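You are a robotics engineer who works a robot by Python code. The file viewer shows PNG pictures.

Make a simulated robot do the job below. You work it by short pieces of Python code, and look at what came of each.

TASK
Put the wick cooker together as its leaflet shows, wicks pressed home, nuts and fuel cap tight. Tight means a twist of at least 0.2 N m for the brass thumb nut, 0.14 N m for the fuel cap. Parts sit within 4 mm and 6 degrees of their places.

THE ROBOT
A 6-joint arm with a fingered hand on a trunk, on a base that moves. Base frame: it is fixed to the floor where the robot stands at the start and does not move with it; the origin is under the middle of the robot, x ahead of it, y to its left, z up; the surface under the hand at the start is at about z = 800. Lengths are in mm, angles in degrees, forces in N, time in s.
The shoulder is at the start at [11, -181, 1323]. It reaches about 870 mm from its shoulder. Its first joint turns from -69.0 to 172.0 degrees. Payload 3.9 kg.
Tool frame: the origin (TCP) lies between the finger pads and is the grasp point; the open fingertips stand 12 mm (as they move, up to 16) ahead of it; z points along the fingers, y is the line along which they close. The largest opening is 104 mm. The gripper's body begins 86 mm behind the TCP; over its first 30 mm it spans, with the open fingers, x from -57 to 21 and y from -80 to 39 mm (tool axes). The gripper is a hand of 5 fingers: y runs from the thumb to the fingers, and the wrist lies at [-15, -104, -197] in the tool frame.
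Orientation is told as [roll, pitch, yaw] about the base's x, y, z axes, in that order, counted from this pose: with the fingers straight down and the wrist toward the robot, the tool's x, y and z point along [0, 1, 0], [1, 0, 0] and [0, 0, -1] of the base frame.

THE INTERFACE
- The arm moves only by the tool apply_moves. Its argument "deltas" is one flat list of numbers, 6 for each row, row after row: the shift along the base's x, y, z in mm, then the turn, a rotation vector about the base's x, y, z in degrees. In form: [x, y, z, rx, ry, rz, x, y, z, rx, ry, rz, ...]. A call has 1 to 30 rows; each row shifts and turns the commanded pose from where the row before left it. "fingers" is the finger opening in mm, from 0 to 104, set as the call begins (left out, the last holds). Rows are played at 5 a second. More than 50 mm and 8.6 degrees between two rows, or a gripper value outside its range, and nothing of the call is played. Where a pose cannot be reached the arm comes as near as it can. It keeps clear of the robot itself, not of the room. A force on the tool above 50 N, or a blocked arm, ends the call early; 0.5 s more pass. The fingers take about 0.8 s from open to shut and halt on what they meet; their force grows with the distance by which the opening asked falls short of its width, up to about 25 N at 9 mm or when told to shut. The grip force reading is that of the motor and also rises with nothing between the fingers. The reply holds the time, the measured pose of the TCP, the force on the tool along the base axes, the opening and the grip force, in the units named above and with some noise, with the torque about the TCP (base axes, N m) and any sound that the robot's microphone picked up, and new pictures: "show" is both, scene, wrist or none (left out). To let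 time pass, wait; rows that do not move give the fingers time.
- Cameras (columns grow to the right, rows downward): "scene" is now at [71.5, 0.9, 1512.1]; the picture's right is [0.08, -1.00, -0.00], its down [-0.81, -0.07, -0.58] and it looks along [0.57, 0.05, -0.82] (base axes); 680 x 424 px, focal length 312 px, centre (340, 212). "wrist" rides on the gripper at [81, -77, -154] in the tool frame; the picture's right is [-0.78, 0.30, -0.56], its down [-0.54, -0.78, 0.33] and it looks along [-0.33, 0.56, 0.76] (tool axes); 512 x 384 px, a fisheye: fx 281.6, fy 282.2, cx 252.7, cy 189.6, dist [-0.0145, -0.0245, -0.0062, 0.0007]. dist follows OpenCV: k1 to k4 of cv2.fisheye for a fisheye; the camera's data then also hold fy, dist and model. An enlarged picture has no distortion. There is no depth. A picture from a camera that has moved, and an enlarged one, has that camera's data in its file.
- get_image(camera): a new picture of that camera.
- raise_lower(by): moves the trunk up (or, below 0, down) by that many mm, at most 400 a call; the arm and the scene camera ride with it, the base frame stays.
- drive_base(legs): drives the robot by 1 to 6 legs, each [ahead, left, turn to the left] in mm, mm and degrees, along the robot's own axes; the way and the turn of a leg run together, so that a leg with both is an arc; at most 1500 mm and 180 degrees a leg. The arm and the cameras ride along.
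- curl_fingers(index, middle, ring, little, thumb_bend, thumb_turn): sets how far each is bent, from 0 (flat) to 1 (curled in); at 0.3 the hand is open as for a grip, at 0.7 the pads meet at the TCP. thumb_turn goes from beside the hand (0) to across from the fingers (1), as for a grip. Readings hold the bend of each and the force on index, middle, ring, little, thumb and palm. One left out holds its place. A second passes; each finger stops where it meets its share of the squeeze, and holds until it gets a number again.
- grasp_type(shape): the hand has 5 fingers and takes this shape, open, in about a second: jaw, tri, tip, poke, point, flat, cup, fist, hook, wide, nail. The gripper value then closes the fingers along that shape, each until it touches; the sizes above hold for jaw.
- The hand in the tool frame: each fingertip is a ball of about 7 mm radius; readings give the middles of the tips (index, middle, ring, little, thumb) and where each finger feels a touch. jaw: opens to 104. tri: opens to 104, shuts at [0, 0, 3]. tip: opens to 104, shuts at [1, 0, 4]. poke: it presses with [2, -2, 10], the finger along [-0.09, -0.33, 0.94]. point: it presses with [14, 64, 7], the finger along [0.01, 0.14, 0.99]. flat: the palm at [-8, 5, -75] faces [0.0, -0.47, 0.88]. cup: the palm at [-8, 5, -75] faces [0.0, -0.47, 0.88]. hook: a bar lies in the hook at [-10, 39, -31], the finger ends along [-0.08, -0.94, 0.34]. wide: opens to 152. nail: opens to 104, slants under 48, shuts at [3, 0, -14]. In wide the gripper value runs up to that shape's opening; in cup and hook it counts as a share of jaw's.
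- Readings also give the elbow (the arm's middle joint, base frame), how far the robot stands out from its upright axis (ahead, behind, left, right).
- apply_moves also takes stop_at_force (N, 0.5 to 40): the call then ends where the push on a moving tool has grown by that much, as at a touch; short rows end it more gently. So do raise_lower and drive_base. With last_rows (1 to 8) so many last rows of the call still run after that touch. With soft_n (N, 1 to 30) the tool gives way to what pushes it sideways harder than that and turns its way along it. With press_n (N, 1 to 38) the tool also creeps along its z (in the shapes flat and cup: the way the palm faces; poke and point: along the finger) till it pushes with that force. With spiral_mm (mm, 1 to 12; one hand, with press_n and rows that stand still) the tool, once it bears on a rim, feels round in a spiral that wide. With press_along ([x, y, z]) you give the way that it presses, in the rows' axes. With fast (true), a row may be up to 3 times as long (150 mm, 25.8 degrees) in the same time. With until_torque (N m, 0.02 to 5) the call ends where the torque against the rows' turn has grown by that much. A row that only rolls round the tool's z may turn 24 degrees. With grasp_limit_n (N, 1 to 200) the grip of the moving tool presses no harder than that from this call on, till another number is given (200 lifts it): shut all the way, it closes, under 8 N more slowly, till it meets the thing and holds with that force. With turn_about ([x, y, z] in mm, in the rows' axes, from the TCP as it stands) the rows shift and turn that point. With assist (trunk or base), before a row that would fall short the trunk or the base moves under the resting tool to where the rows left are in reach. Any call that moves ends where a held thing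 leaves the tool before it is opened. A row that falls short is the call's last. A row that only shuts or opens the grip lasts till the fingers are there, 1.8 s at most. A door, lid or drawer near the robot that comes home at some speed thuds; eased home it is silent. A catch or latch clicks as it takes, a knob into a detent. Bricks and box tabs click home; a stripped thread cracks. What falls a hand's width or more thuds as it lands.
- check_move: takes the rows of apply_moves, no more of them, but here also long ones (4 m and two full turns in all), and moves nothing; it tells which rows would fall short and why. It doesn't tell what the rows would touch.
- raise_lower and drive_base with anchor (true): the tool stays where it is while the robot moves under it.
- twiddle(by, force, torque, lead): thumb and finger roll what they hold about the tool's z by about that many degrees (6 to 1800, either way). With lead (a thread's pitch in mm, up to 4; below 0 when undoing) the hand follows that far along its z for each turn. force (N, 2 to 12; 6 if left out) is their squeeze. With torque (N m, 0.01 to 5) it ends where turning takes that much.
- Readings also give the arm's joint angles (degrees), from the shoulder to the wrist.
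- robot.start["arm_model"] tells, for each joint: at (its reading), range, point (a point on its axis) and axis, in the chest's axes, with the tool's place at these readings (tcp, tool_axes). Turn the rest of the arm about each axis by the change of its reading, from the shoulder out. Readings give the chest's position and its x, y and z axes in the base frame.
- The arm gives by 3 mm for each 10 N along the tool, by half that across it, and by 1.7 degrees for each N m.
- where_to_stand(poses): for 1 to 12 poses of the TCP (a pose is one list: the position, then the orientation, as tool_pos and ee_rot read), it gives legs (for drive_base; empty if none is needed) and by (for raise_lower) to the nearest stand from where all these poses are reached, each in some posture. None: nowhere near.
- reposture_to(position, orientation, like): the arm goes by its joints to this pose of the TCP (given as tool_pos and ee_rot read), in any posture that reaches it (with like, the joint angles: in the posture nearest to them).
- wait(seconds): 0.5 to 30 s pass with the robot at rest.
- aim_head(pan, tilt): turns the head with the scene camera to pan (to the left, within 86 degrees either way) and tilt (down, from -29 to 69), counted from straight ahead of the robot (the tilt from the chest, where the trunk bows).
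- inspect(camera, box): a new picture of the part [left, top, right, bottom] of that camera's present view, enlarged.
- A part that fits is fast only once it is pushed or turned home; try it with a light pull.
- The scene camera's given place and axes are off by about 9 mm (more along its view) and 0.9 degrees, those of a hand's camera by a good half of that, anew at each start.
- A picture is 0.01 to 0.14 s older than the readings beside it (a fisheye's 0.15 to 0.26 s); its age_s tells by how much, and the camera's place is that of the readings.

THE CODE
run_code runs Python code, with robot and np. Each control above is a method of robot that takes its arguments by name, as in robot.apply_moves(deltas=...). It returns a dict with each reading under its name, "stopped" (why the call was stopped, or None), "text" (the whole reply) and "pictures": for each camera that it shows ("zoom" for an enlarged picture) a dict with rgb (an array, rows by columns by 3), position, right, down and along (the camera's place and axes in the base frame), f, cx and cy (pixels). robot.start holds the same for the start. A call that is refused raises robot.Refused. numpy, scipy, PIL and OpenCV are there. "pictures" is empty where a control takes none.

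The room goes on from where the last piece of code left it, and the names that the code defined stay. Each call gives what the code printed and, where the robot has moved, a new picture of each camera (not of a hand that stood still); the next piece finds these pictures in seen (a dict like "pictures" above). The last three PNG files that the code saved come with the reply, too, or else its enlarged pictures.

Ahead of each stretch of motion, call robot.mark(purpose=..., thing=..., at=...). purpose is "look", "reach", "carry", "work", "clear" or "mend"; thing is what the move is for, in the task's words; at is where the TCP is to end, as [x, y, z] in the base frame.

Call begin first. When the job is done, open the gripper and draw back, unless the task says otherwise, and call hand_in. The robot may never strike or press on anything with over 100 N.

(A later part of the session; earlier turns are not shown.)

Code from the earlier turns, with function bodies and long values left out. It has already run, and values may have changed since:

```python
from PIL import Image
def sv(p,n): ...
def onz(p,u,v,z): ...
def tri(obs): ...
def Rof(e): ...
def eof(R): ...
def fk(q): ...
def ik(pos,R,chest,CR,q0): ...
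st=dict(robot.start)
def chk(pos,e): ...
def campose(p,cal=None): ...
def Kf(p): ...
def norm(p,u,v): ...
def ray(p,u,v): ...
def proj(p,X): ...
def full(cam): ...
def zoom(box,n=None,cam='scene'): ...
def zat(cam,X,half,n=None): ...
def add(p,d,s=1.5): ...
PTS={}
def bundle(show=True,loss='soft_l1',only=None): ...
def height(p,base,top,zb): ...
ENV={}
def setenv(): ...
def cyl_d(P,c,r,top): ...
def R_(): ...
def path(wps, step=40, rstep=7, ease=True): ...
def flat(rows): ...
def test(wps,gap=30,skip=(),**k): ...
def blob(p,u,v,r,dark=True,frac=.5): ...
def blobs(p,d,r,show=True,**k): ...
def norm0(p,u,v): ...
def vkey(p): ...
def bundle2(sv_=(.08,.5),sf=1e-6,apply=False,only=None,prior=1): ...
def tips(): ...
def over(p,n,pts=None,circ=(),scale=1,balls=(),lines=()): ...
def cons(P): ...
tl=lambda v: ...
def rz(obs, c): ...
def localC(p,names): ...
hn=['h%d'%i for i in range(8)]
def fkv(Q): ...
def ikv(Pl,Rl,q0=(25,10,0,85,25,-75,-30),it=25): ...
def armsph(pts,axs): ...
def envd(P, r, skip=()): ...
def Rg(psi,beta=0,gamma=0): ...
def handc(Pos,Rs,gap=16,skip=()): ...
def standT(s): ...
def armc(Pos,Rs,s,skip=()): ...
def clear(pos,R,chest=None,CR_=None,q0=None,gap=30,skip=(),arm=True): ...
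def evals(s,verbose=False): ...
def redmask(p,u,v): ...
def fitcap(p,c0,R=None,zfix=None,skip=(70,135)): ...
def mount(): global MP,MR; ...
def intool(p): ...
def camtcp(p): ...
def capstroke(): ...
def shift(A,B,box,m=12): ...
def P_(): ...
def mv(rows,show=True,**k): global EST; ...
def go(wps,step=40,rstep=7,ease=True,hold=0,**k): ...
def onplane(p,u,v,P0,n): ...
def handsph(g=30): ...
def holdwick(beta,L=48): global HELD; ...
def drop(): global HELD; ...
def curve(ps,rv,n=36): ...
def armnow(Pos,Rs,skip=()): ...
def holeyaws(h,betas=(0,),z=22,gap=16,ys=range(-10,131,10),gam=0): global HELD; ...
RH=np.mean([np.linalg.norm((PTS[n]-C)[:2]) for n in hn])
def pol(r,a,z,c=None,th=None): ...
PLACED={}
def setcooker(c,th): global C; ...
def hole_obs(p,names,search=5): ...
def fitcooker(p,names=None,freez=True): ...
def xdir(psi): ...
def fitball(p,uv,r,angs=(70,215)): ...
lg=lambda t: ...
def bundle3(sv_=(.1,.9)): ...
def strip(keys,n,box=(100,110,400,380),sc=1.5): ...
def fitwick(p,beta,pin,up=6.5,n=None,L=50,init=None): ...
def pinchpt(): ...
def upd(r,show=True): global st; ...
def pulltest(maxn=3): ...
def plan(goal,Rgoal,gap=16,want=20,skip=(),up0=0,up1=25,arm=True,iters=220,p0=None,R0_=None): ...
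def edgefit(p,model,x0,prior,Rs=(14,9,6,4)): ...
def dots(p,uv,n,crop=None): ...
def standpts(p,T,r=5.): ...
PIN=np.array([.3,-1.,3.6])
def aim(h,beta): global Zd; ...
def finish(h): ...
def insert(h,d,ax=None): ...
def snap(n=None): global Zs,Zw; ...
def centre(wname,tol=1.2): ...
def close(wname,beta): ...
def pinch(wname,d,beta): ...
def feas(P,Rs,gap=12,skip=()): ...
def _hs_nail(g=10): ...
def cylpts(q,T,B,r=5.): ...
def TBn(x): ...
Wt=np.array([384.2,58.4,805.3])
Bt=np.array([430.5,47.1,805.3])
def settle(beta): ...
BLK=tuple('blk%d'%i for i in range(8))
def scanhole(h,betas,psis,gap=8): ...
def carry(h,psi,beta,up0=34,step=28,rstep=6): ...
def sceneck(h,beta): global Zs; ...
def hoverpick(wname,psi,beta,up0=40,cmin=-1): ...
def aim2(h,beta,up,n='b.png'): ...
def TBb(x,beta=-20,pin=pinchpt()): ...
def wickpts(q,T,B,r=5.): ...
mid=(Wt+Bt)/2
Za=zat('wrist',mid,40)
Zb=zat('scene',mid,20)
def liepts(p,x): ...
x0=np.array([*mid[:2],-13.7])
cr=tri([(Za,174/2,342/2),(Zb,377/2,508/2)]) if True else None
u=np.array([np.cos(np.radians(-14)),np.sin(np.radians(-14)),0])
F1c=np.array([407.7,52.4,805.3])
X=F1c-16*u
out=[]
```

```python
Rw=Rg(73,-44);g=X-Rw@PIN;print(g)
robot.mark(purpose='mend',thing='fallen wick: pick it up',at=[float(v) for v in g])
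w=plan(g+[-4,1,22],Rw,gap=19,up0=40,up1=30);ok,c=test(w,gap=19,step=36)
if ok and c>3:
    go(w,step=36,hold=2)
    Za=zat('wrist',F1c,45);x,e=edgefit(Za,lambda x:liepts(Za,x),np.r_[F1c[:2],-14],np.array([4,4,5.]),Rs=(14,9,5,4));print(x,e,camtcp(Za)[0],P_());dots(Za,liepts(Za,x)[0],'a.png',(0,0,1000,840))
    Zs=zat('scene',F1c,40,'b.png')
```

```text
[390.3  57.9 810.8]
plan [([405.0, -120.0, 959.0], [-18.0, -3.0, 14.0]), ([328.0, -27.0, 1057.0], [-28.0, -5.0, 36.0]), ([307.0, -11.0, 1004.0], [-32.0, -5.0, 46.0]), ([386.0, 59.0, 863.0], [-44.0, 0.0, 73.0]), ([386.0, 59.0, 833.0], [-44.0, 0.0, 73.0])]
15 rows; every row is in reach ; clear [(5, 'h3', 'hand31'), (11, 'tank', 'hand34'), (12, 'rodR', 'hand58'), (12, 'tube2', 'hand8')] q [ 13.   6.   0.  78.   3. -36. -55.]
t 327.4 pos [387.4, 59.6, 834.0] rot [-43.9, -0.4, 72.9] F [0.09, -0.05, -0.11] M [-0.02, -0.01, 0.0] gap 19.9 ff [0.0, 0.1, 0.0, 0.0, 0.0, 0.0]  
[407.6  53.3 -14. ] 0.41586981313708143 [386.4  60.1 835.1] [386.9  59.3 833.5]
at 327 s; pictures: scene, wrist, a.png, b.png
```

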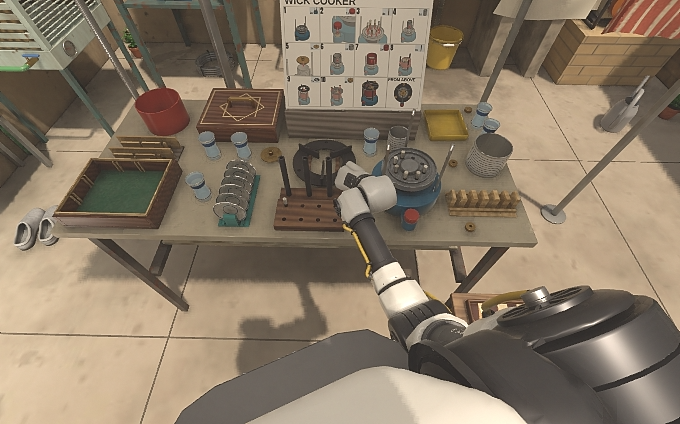

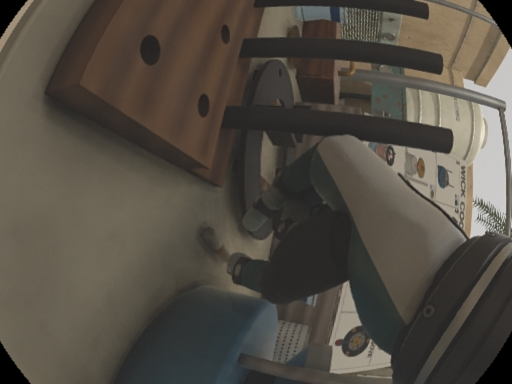

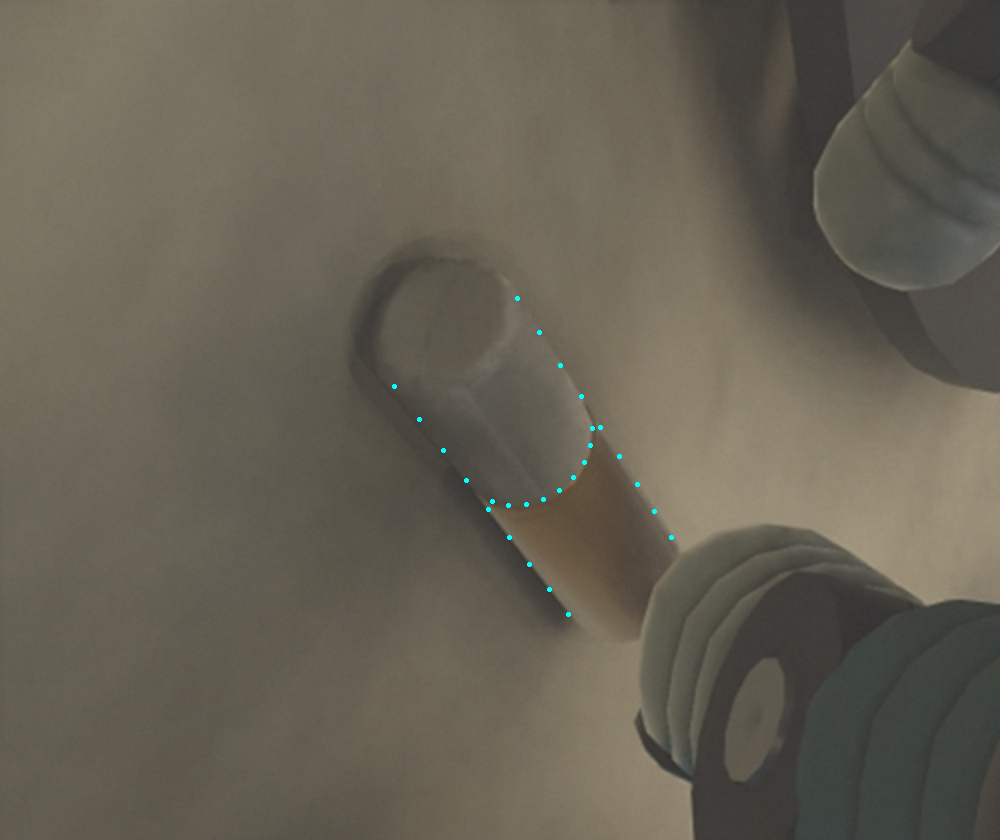

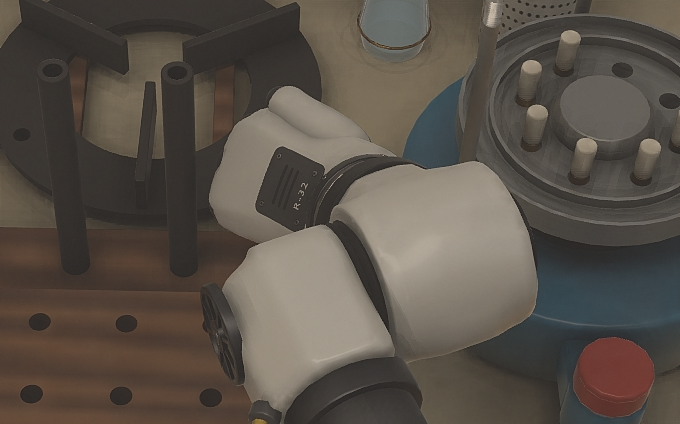

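```python
tc,Rt=camtcp(Za);Xw=np.array([x[0],x[1],805.3])-16*u;d=Xw-(tc+Rt@PIN);print(d)
r=mv([[d[0],d[1],-8,0,0,0],[0,0,-7,0,0,0]]+[[0,0,-3,0,0,0]]*5,stop_at_force=2.0);print(r['fingertips'][::4],r.get('touch'))
Za=zat('wrist',F1c,45);x,e=edgefit(Za,lambda x:liepts(Za,x),x,np.array([4,4,5.]),Rs=(14,9,5,4));tc,Rt=camtcp(Za);print(x,e,tc,'wick in tool',Rt.T@(np.array([x[0],x[1],805.3])-16*u-tc));dots(Za,liepts(Za,x)[0],'a.png',(0,0,1000,840))
```

```text
[  3.8  -1.2 -26.9]
t 329.6 pos [390.4, 58.2, 812.2] rot [-43.9, -0.3, 72.9] F [-0.4, -0.1, -0.3] M [-0.05, -0.01, -0.01] gap 19.9 ff [0.0, 0.0, 0.0, 0.0, 0.4, 0.0] STOP stopped in row 7: the force on the tool changed by as much as was aske 
[[0.5, 17.1, 3.9], [-0.5, -17.4, 2.4]] [None, None, None, None, [2.6, -20.6, 12.0]]
[410.3  53.1 -12.3] 1.0080887540927117 [390.2  59.1 812. ] wick in tool [ 1.1 -0.7  8.3]
at 330 s; pictures: scene, wrist, a.png
```

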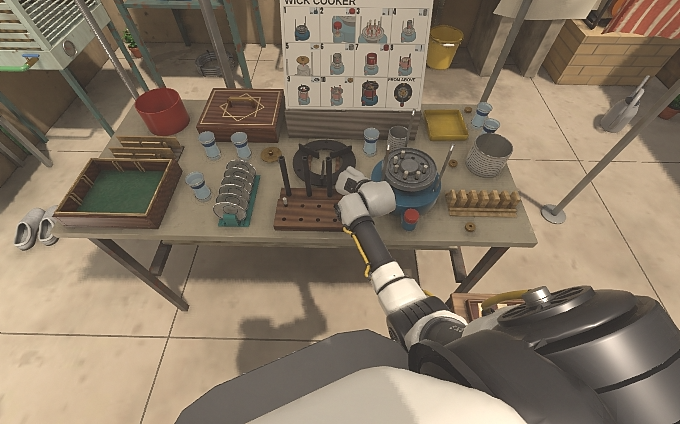

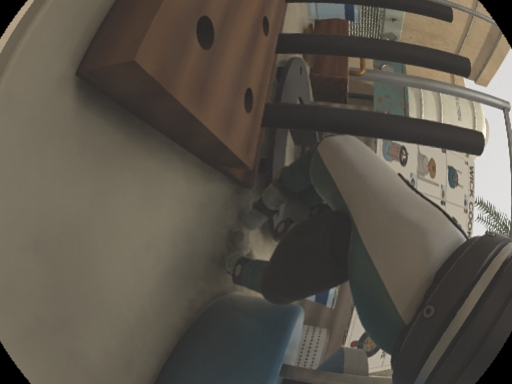

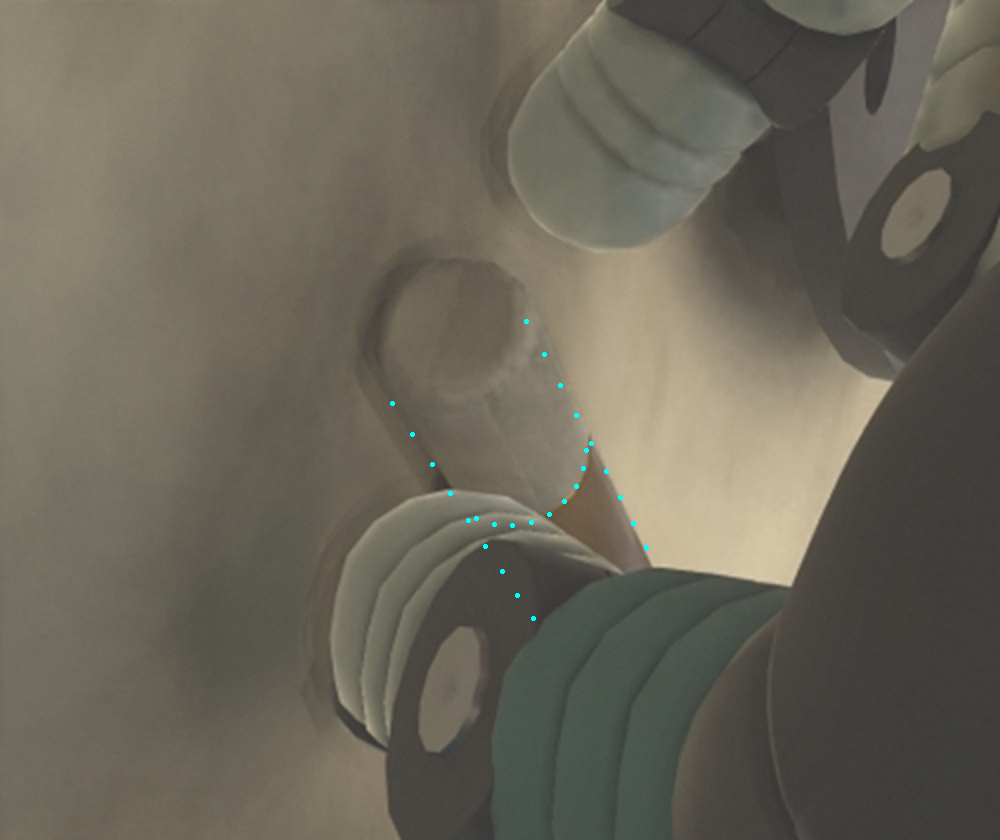

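```python
r=mv(np.zeros((1,6)),press_n=3,press_along=[0,0,-1]);print(r['fingertips'][::4],r.get('touch'))
r=mv(np.zeros((2,6)),press_n=3,press_along=[0,0,-1],fingers=0,grasp_limit_n=5);print(r['fingertips'][::4],r.get('touch'))
r=mv([[0,0,4,0,0,0],[0,0,6,0,0,0],[0,0,4,0,0,0],[0]*6,[0]*6]);print(r['fingertips'][::4],r.get('touch'))
Zw=zoom([195,185,295,285],None,'wrist');over(Zw,'a.png',{},scale=2)
```

```text
t 330.3 pos [390.1, 57.9, 812.1] rot [-44.0, -0.3, 73.1] F [-1.1, -0.1, 2.6] M [-0.06, 0.01, 0.01] gap 17.9 ff [0.1, 0.0, 0.0, 0.1, 3.0, 0.1]  
[[0.5, 17.1, 3.9], [-1.4, -16.8, 2.7]] [None, None, None, None, [3.6, -19.8, 12.3]]
t 331.5 pos [391.8, 57.7, 811.8] rot [-44.0, -0.3, 73.0] F [-0.15, 1.03, 3.14] M [0.08, -0.02, 0.02] gap 2.1 ff [7.4, 0.2, 0.0, 0.0, 5.0, 0.0]  
[[0.5, 11.1, 4.5], [0.0, -8.9, 3.0]] [[1.7, 8.7, 8.2], None, None, None, [1.1, -3.7, 5.5]]
t 332.6 pos [391.6, 58.4, 823.3] rot [-43.9, -0.4, 73.0] F [-0.25, 0.03, -0.42] M [-0.01, -0.02, 0.03] gap 0.0 ff [4.2, 0.0, 0.0, 0.0, 4.2, 0.0]  
[[0.5, 11.1, 4.5], [0.2, -8.8, 3.8]] [[2.3, 5.4, 6.8], None, None, None, [2.0, -4.0, 5.0]]
at 333 s; pictures: scene, wrist, a.png
```

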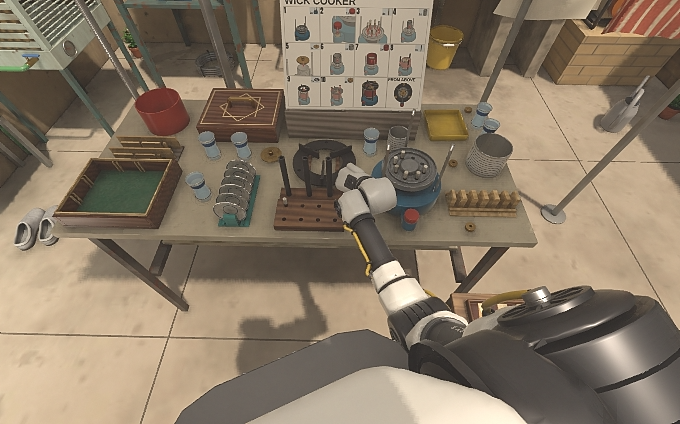

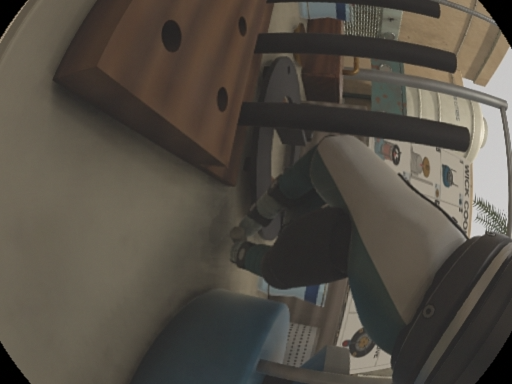

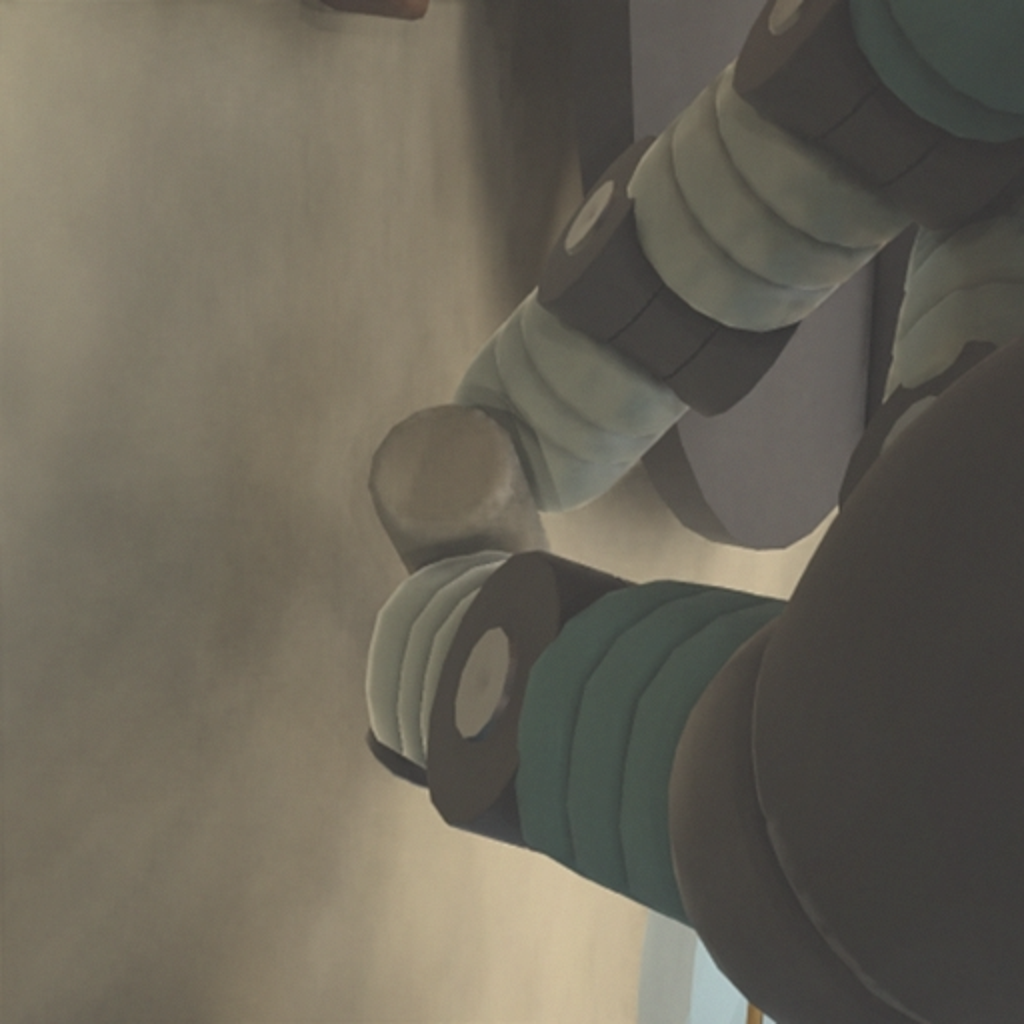

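```python
Z0=Zw;r=upd(robot.wait(seconds=1.5));print(r['fingertips'][::4],r.get('touch'))
Zw=zoom([195,185,295,285],None,'wrist');Image.fromarray(np.clip(np.hstack([Z0['rgb'][150:400,130:380],Zw['rgb'][150:400,130:380]])*1.6,0,255).astype(np.uint8)).resize((1000,500)).save('b.png')
Zs=zat('scene',P_(),25,'c.png')
```

```text
t 334.1 pos [391.7, 58.5, 823.3] rot [-43.9, -0.4, 73.0] F [-0.08, 0.13, -0.16] M [-0.03, -0.01, 0.01] gap 0.0 ff [4.3, 0.0, 0.1, 0.0, 4.2, 0.0]  
[[0.5, 11.1, 4.5], [0.2, -8.8, 3.8]] [[2.5, 5.9, 5.9], None, None, None, [1.5, -3.7, 5.8]]
at 334 s; pictures: scene, wrist, b.png, c.png
```

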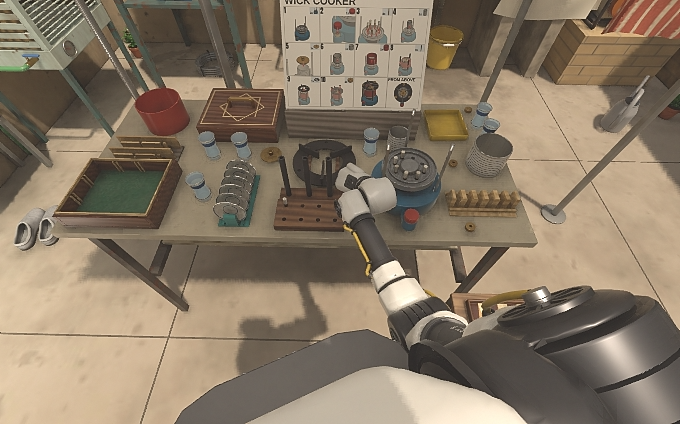

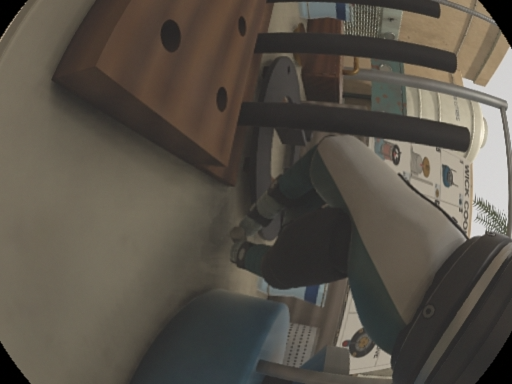

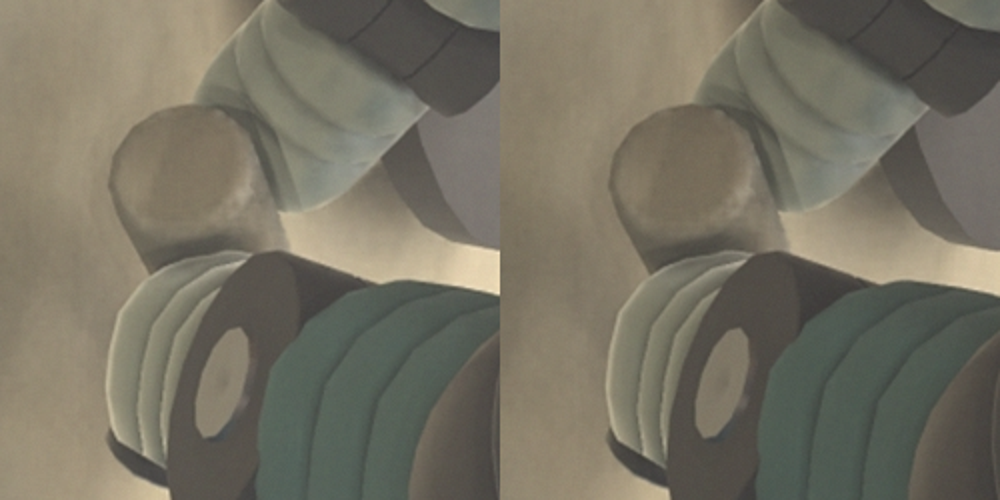

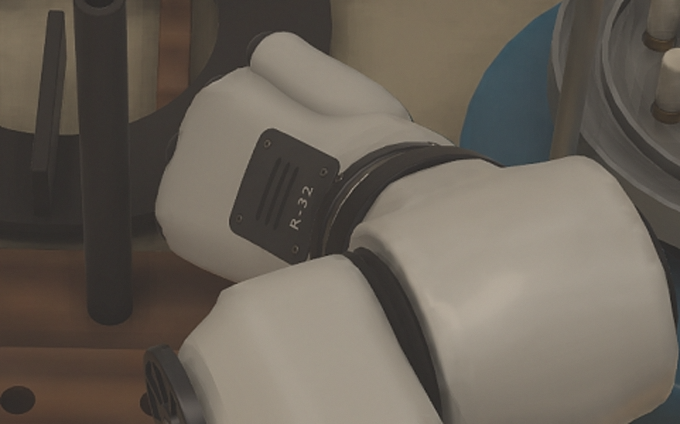

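```python
pinF=pinchpt();q=intool(Zw)
def endpts(q,T,B,r=5.):
    o,_=campose(q);a=(B-T)/np.linalg.norm(B-T);v=T-o;s=np.cross(a,v);s/=np.linalg.norm(s);f=np.cross(s,a)
    if f@v<0: f=-f
    Q=[];N=[]
    for t in np.radians(np.linspace(-80,80,13)):
        d=f*np.cos(t)+s*np.sin(t);Q.append(T+a*1.2+(r-.1)*d);N.append(d)
    for sg in(1,-1):
        for t in np.linspace(3,11,6): Q.append(T+a*t+sg*r*s);N.append(sg*s)
    Q=np.array(Q);uv=proj(q,Q);n=proj(q,Q+.5*np.array(N))-uv;return uv,n/np.linalg.norm(n,axis=1)[:,None]
TBF=lambda x:TBb(x,46,pinF)
x,e=edgefit(Zw,lambda x:endpts(q,*TBF(x)),np.array([0,0,10,0,0.]),np.array([2,3,3,.7,.7]),Rs=(16,10,6,4));print(pinF,x,e,TBF(x));xF=x
dots(Zw,endpts(q,*TBF(x))[0],'a.png',(250,300,750,750))
T,B=TBF(x);HELD=np.array([[*(T+(B-T)*t),5] for t in np.linspace(.1,.9,7)])
scanhole('h1',(42,46),np.arange(5,31,3))
Rw=Rg(17,45);g=PTS['h1']+[0,0,17]-Rw@B;print(g)
w=plan(g,Rw,gap=8,up0=45,up1=15,iters=400,want=22);ok,c=test(w,gap=8,step=24,rstep=5.5)
rows,poses=path(w,24,5.5);qq=st['joint angles']
for p,R in poses:
    c,qq,e=clear(p,R,q0=qq,gap=8);print(p.round(),eof(R).round(),c[0],qq.round())
```

```text
[1.8 1.4 6.2] [ 0.3  1.  14.4 -0.1 -2. ] 0.5011081025980764 (array([12.1, -0.9, -3.9]), array([-23.7,   0. ,  31. ]))
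h1 42 [(5, 2, -22, 27, -46, 249), (8, 7, -22, 30, -49, 251), (11, 12, -22, 33, -52, 252), (14, 13, -22, 37, -55, 254), (17, 14, -22, 41, -59, 266), (20, 15, -22, 47, -62, 276), (23, 14, -22, 53, -66, 285)]
h1 46 [(5, 8, -22, 31, -45, 252), (8, 10, -22, 34, -48, 253), (11, 11, -22, 37, -52, 254), (14, 12, -22, 42, -56, 261), (17, 13, -22, 47, -60, 275), (20, 15, -22, 54, -65, 285)]
[455.3 -92.3 955.7]
plan [([392.0, 58.0, 870.0], [-44.0, -0.0, 73.0]), ([432.0, 33.0, 1028.0], [-20.0, -10.0, 58.0]), ([434.0, -66.0, 1082.0], [22.0, -9.0, 31.0]), ([455.0, -92.0, 971.0], [45.0, 0.0, 17.0]), ([455.0, -92.0, 956.0], [45.0, 0.0, 17.0])]
26 rows; every row is in reach ; clear [(10, 'tank', 'hand36'), (12, 'burner', 'hand67'), (12, 'tube2', 'hand9'), (14, 'tank', 'hand34')] q [ 30.  46.   0.  55.  86. -61.  -3.]
[392.  58. 837.] [-44.  -0.  73.] (10, 'tank', 'hand36') [ 13.   7.   0.  78.   5. -36. -55.]
[392.  58. 860.] [-44.  -0.  73.] (12, 'tube2', 'hand9') [ 13.   7.   0.  83.   5. -40. -55.]
[392.  58. 883.] [-44.  -1.  73.] (13, 'tube2', 'hand9') [ 13.   8.   0.  87.   5. -45. -54.]
[396.  56. 906.] [-42.  -1.  72.] (14, 'tube2', 'hand9') [ 14.   9.   0.  90.   6. -49. -52.]
[401.  54. 928.] [-40.  -2.  71.] (19, 'rodL', 'wrist') [ 16.  10.   0.  92.   8. -54. -50.]
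[408.  52. 951.] [-37.  -4.  69.] (20, 'rodL', 'wrist') [ 18.  12.   0.  93.  11. -58. -46.]
[415.  48. 972.] [-33.  -5.  67.] (19, 'rodL', 'hand39') [ 21.  15.   0.  94.  14. -62. -42.]
[422.  44. 994.] [-29.  -7.  64.] (20, 'rodL', 'hand38') [ 23.  18.   0.  95.  18. -66. -38.]
[ 428.   39. 1013.] [-24.  -8.  61.] (28, 'rodL', 'hand37') [ 26.  20.   0.  95.  22. -69. -33.]
[ 431.   33. 1027.] [-20. -10.  58.] (35, 'rodL', 'hand37') [ 27.  23.   0.  94.  26. -71. -28.]
[ 432.   25. 1038.] [-15. -11.  55.] (42, 'rodL', 'hand37') [ 28.  26.   0.  95.  30. -73. -23.]
[ 432.   14. 1048.] [-10. -11.  52.] (48, 'rodL', 'hand36') [ 28.  30.   0.  95.  35. -73. -18.]
[ 433.    1. 1057.] [ -5. -12.  49.] (54, 'rodL', 'hand35') [ 28.  34.   0.  95.  41. -73. -12.]
[ 433.  -13. 1065.] [ -0. -12.  45.] (54, 'rodB', 'hand67') [ 28.  38.   0.  95.  46. -73.  -8.]
[ 433.  -27. 1071.] [  5. -12.  42.] (49, 'rodB', 'hand67') [ 27.  42.   0.  94.  52. -71.  -3.]
[ 433.  -41. 1076.] [ 10. -11.  39.] (47, 'rodB', 'hand67') [ 26.  46.   0.  93.  58. -70.   0.]
[ 434.  -52. 1080.] [ 14. -11.  36.] (48, 'rodB', 'hand67') [ 25.  49.   0.  92.  63. -68.   4.]
[ 434.  -62. 1082.] [ 19. -10.  33.] (50, 'rodB', 'hand67') [ 24.  52.   0.  90.  68. -67.   6.]
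[ 435.  -69. 1080.] [24. -9. 30.] (51, 'rodB', 'hand67') [ 24.  54.   0.  88.  72. -65.   8.]
[ 438.  -75. 1071.] [29. -7. 27.] (48, 'rodB', 'hand67') [ 23.  54.   0.  85.  76. -64.   9.]
[ 442.  -80. 1056.] [33. -6. 24.] (42, 'rodB', 'hand2') [ 24.  53.   0.  81.  79. -63.   9.]
[ 446.  -85. 1036.] [38. -4. 21.] (27, 'rodB', 'hand3') [ 24.  52.   0.  76.  81. -62.   8.]
[ 451.  -89. 1013.] [41. -2. 19.] (19, 'rodB', 'hand5') [ 25.  50.   0.  70.  84. -61.   6.]
[454. -91. 990.] [44. -1. 18.] (20, 'rodB', 'hand4') [ 27.  48.   0.  64.  85. -61.   3.]
[455. -92. 967.] [45. -0. 17.] (21, 'rodB', 'hand4') [ 29.  46.   0.  58.  86. -61.  -1.]
[455. -92. 956.] [45. -0. 17.] (12, 'burner', 'hand67') [ 30.  46.   0.  55.  86. -61.  -3.]
at 334 s; pictures: scene, wrist, a.png
```

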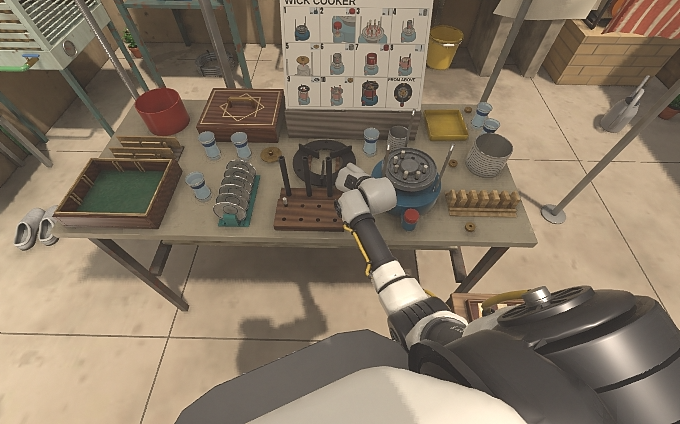

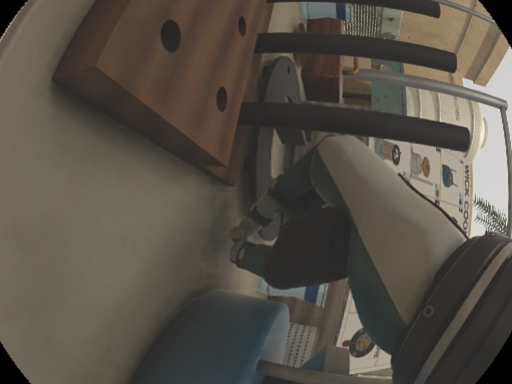

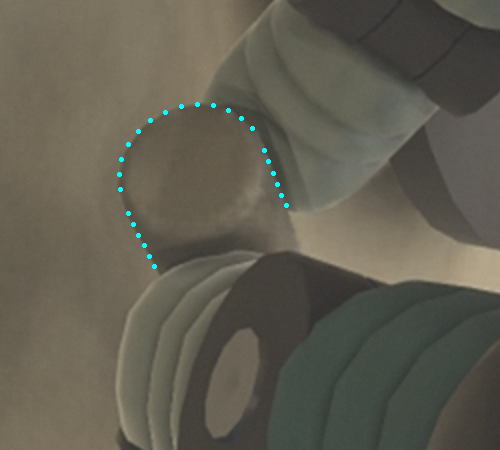

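```python
robot.mark(purpose='carry',thing='wick',at=[float(v) for v in g-[0,0,38]])
r=go(w,step=24,rstep=5.5,hold=2);print(r.get('touch'),r['fingertips'][::4])
Zw=zoom([195,185,295,285],None,'wrist');Zs=zat('scene',PTS['h1']+[0,0,30],22);tc,Rt=camtcp(Zw)
over(Zs,'a.png',{'T':tc+Rt@T,'B':tc+Rt@B,**{k:PTS[k] for k in hn if k not in PLACED}},scale=2)
over(Zw,'b.png',{'T':tc+Rt@T,'B':tc+Rt@B,**{k:PTS[k] for k in hn}},scale=2)
```

```text
t 340.4 pos [454.0, -95.5, 953.9] rot [44.7, 0.2, 17.1] F [0.05, -0.01, -0.01] M [0.01, 0.02, 0.01] gap 0.0 ff [4.1, 0.0, 0.0, 0.1, 4.0, 0.1]  
[[1.6, 5.5, 5.5], None, None, None, [2.1, -2.9, 4.6]] [[0.5, 11.1, 4.5], [0.0, -8.8, 3.8]]
at 340 s; pictures: scene, wrist, a.png, b.png
```

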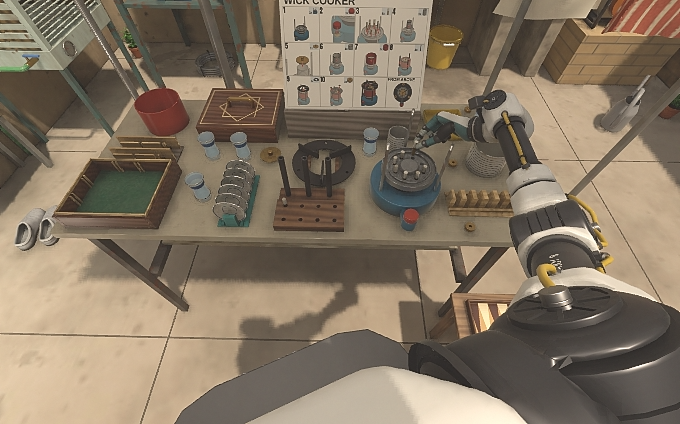

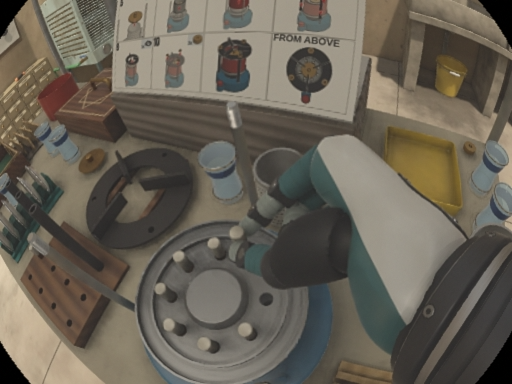

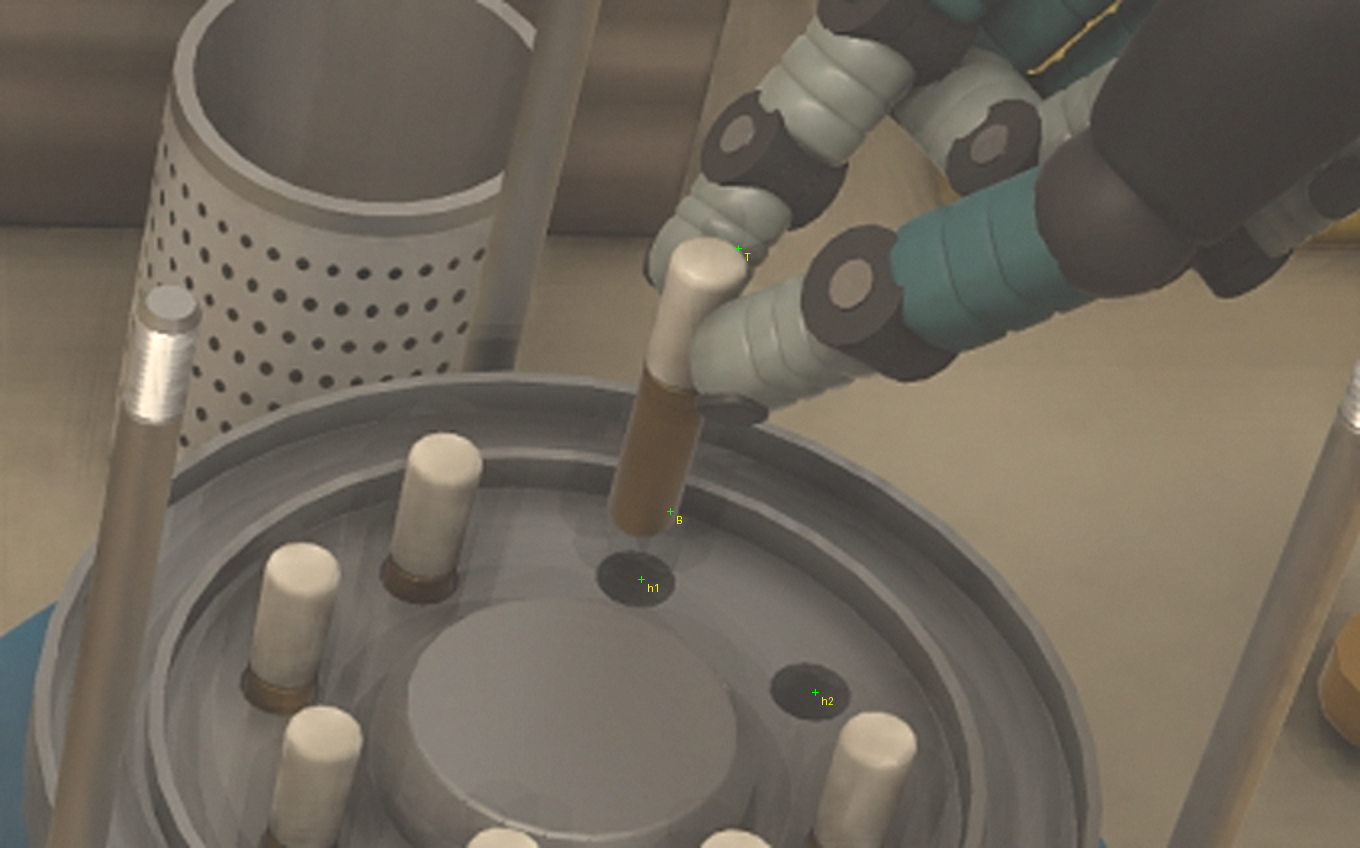

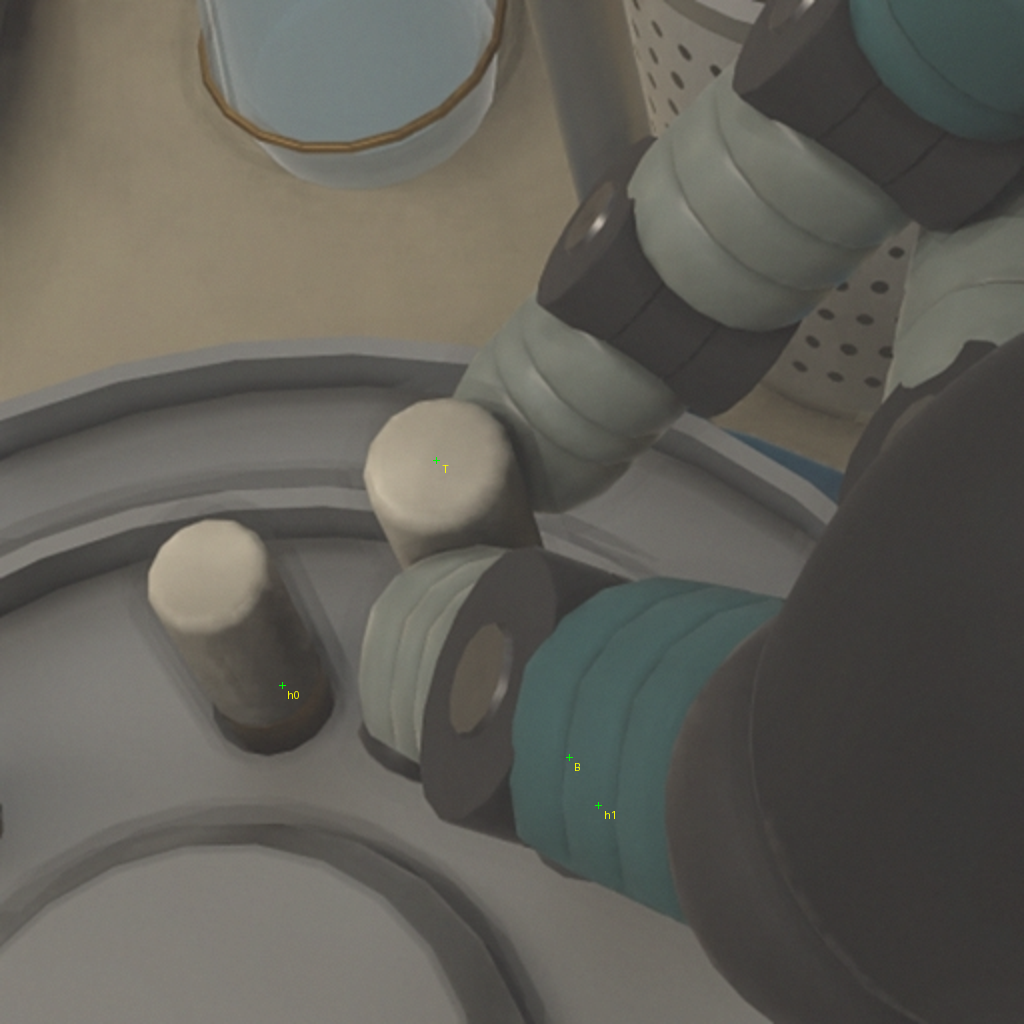

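```python
def topfit(p,X):
    x,e=edgefit(p,lambda x:standpts(p,X+[x[0],x[1],0]),[0,0],4.,Rs=(12,8,5,4));return proj(p,X+[x[0],x[1],0]),e
H0=PTS['h0']+[0,0,26]
uw,e1=topfit(Zw,onz(Zw,208/2,572/2,926));us,e2=topfit(Zs,onz(Zs,446/2,458/2,926));print(uw*2,us*2,e1,e2)
Xh,rr=tri([(Zw,*uw),(Zs,*us)]);print('h0 top',Xh,rr,H0,'scene on z',onz(Zs,*us,926),'wrist on z',onz(Zw,*uw,926))
Xt,rr=tri([(Zw,437/2,456/2),(Zs,708/2,262/2)]);print('held top',Xt,rr)
xs=fitcooker(Zs,freez=False)
def cyl2(p,T,B,r=5.):
    o,_=campose(p);a=(B-T)/np.linalg.norm(B-T);v=(T+B)/2-o;s=np.cross(a,v);s/=np.linalg.norm(s);f=np.cross(s,a)
    if f@v<0: f=-f
    if proj(p,B+s)[0]>proj(p,B)[0]: s=-s
    Q=[];N=[];vv=v/np.linalg.norm(v)
    for t in np.linspace(4,45,12): Q.append(T+a*t+r*s);N.append(s)
    for t in np.linspace(30,45,5): Q.append(T+a*t-r*s);N.append(-s)
    for t in np.radians(np.linspace(-30,65,7)): Q.append(T+a*20+r*(-f*np.cos(t)+s*np.sin(t)));N.append(a)
    for t in np.radians(np.linspace(-70,70,9)):
        d=f*np.cos(t)+s*np.sin(t);Q.append(T+a*1.2+(r-.1)*d);N.append(d)
    for t in np.radians(np.linspace(-70,70,9)):
        d=-f*np.cos(t)+s*np.sin(t);n=d+a*(-(d@vv)/(a@vv));c1=B+3.4*d;c2=B-2.2*a+5*d;Q.append(c1 if (c1-c2)@n>0 else c2);N.append(n/np.linalg.norm(n))
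    Q=np.array(Q);uv=proj(p,Q);n=proj(p,Q+.5*np.array(N))-uv;return uv,n/np.linalg.norm(n,axis=1)[:,None]
def TBw(x):
    T=Xt+x[:3];a=np.array([np.radians(x[3]),np.radians(x[4]),-1]);return T,T+50*a/np.linalg.norm(a)
x,e=edgefit(Zs,lambda x:cyl2(Zs,*TBw(x)),np.zeros(5),np.array([.5,.5,.5,5,5]),Rs=(8,6,4,3));print(x,e,TBw(x));dots(Zs,cyl2(Zs,*TBw(x))[0],'a.png',(400,150,950,650))
# the same fit on a seated wick, to see the bias of the top
print('hole h1',pol(RH,-22.5,900,xs[:2],xs[2]))
```

```text
[202.  565.9] [446.6 450.3] 0.12385585818839673 0.09749025379138236
h0 top [447.7 -55.8 924.8] [0.5 0.5] [448.4 -56.5 926. ] scene on z [446.9 -55.4 926. ] wrist on z [447.1 -56.9 926. ]
held top [453.1 -84.9 960.3] [0.2 0.2]
scene ['h1', 'h2'] c,th,dz [413.6, -77.67, 10.07, 0.0] rms 0.0
[0.5 0.  1.3 0.  0.1] 0.41694961314195234 (array([453.6, -84.9, 961.6]), array([453.6, -84.8, 911.6]))
hole h1 [453.7 -86.5 900. ]
at 340 s; pictures: a.png
```

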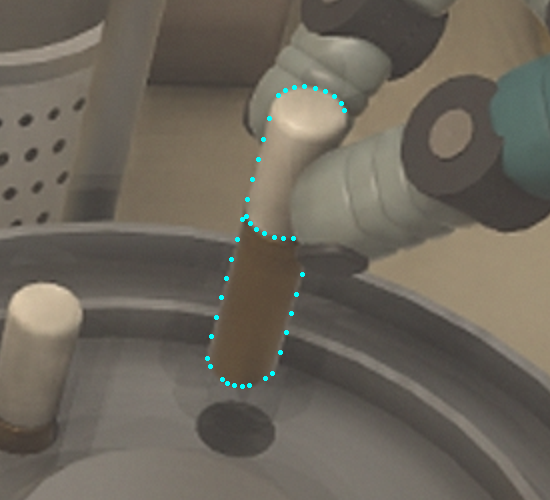

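```python
robot.mark(purpose='work',thing='wick',at=[float(v) for v in P_()+[0,-1.7,-36]])
z0_=P_()[2]
r=mv([[0.3,-1.7,-3,0,0,0],[0,0,-3,0,0,0]]+[[0,0,-3,0,0,0]]*13,stop_at_force=3.5);print('depth',z0_-P_()[2]-11.6,r.get('touch'))
Zs=zat('scene',PTS['h1']+[0,0,20],22);over(Zs,'a.png',{'top':PTS['h1']+[0,0,25.5]},scale=2)
```

```text
t 343.9 pos [454.4, -95.1, 915.6] rot [45.2, 0.2, 17.1] F [-1.5, -1.2, 0.2] M [-0.01, 0.0, -0.01] gap 0.5 ff [3.8, 0.0, 0.1, 0.0, 4.8, 0.0] STOP stopped in row 15: the force on the tool changed by as much as was ask HEARD snap
depth 27.49243848146002 [[2.1, 4.7, 6.1], None, None, None, [1.2, -3.9, 5.0]]
at 344 s; pictures: scene, wrist, a.png
```

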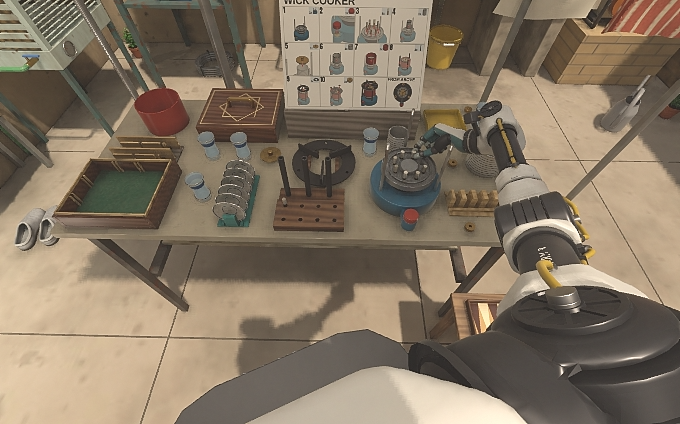

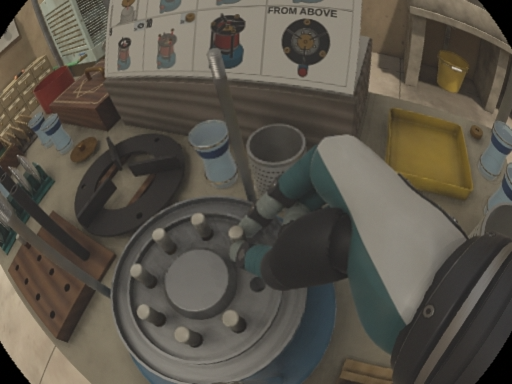

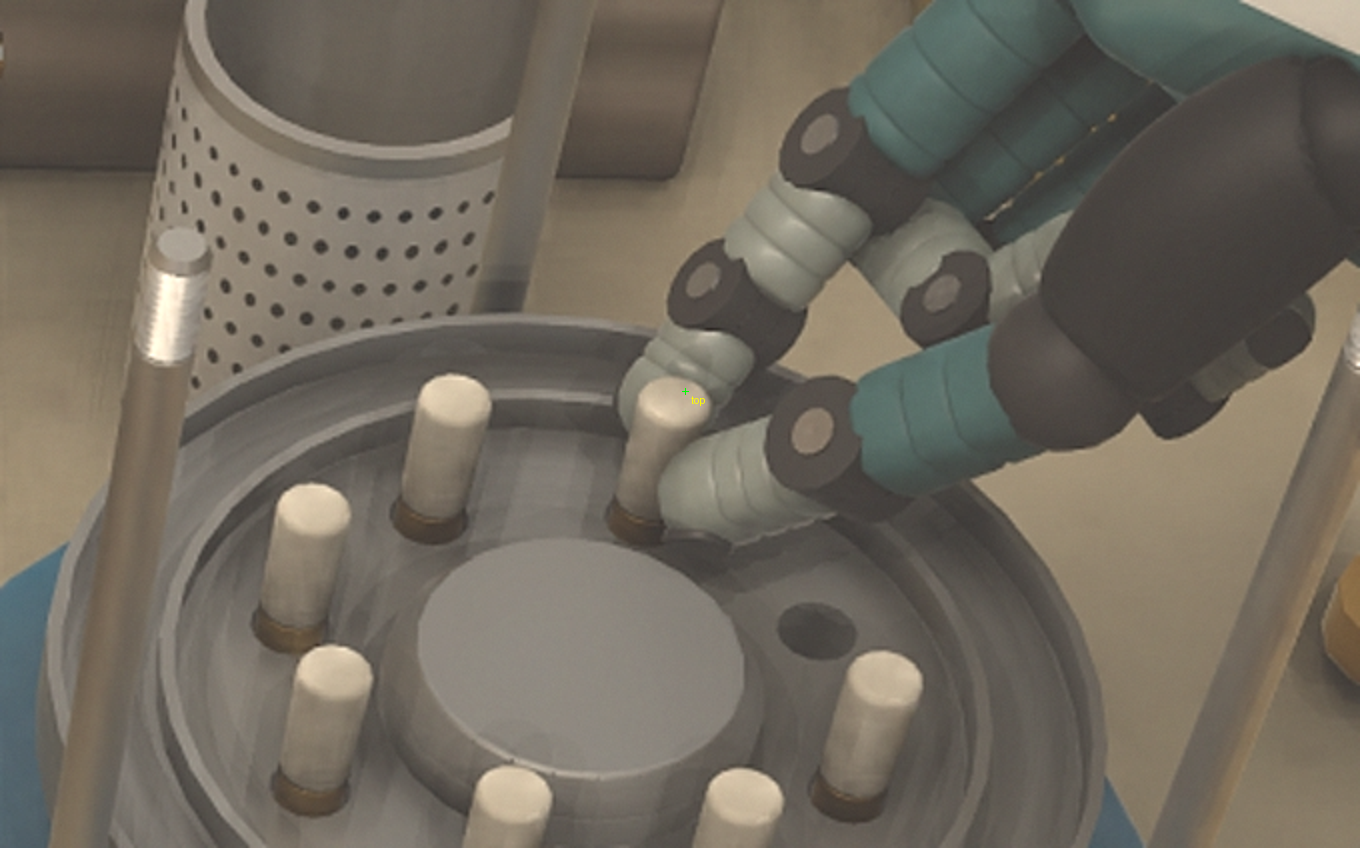

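```python
ok=pulltest();print(ok)
if ok:
    robot.mark(purpose='clear',thing='wick',at=[float(x) for x in P_()+[0,0,40]])
    mv([[0]*6],fingers=15);drop();PLACED['h1']=926;setcooker([413.6,-78.0],10.0)
    scanhole('h2',(-20,-15,-10),np.arange(80,131,5))
    for beta in(-20,-15,-10):
        X=PTS['wb0'].copy();X[2]=847.5;psis=np.arange(80,131,5);Rs=np.array([Rg(p,beta) for p in psis]);d,dt,da,e,Q,body=feas(X-Rs@PIN,Rs,20,skip=('wb0',)+BLK)
        print(beta,[(int(p),int(a),int(c),int(q[5]),int(bb)) for p,a,c,ee,q,bb in zip(psis,d,da,e,Q,body) if a>0 and ee<2 and c>3])
    print(clear(X-Rg(100,-15)@PIN,Rg(100,-15),gap=20,skip=('wb0',)+BLK))
```

```text
t 345.2 pos [454.7, -94.8, 917.3] rot [45.1, 0.3, 17.1] F [-2.28, -1.76, -1.63] M [-0.03, 0.01, 0.02] gap 0.0 ff [4.4, 0.0, 0.0, 0.0, 6.3, 0.1]  
True
t 347.2 pos [454.4, -93.8, 918.2] rot [45.1, 0.3, 17.1] F [-0.45, -0.42, -0.35] M [0.01, 0.02, 0.02] gap 14.2 ff [0.0, 0.0, 0.0, 0.0, 0.0, 0.0]  
h2 -20 [(115, 2, 0, 71, -89, 278), (120, 4, 0, 76, -92, 284), (125, 7, 0, 81, -93, 285)]
h2 -15 [(95, 0, 0, 63, -79, 264), (100, 2, 0, 66, -83, 270), (105, 5, 0, 70, -86, 274), (110, 8, 0, 74, -89, 279), (115, 11, 0, 79, -92, 283)]
h2 -10 [(80, 4, 2, 60, -74, 254), (85, 6, 1, 62, -77, 262), (90, 7, 1, 65, -81, 268), (95, 9, 0, 69, -84, 272), (100, 11, 0, 73, -87, 276), (105, 12, 0, 78, -90, 281), (110, 13, 0, 83, -90, 280)]
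-20 [(80, 11, 123, -59, -28), (85, 12, 118, -62, -17), (90, 14, 113, -64, -6), (95, 15, 108, -66, 4), (100, 17, 102, -68, 15), (105, 18, 97, -71, 25), (110, 19, 91, -73, 36), (115, 19, 85, -76, 46), (120, 19, 79, -78, 56), (125, 20, 74, -80, 66), (130, 15, 69, -82, 74)]
-15 [(80, 5, 113, -63, -8), (85, 6, 108, -65, 0), (90, 8, 103, -67, 10), (95, 10, 98, -69, 20), (100, 11, 93, -72, 30), (105, 12, 88, -74, 40), (110, 12, 84, -76, 49), (115, 12, 79, -78, 59), (120, 11, 75, -80, 67), (125, 10, 71, -82, 72), (130, 8, 68, -84, 77)]
-10 [(85, 0, 98, -68, 18), (90, 2, 94, -70, 27), (95, 2, 89, -72, 37), (100, 3, 84, -74, 46), (105, 4, 80, -76, 55), (110, 3, 76, -78, 63), (115, 2, 73, -80, 68), (120, 2, 69, -82, 73), (125, 0, 67, -83, 77)]
([(12, 'tube0', 'hand28'), (26, 'tube1', 'hand60'), (48, 'sauc1', 'hand6')], array([ 29.5,  -6.3,   0. ,  70.5,  23. , -72.2, -71.7]), np.float64(4.5100276576654414e-13))
at 347 s; pictures: scene, wrist
```

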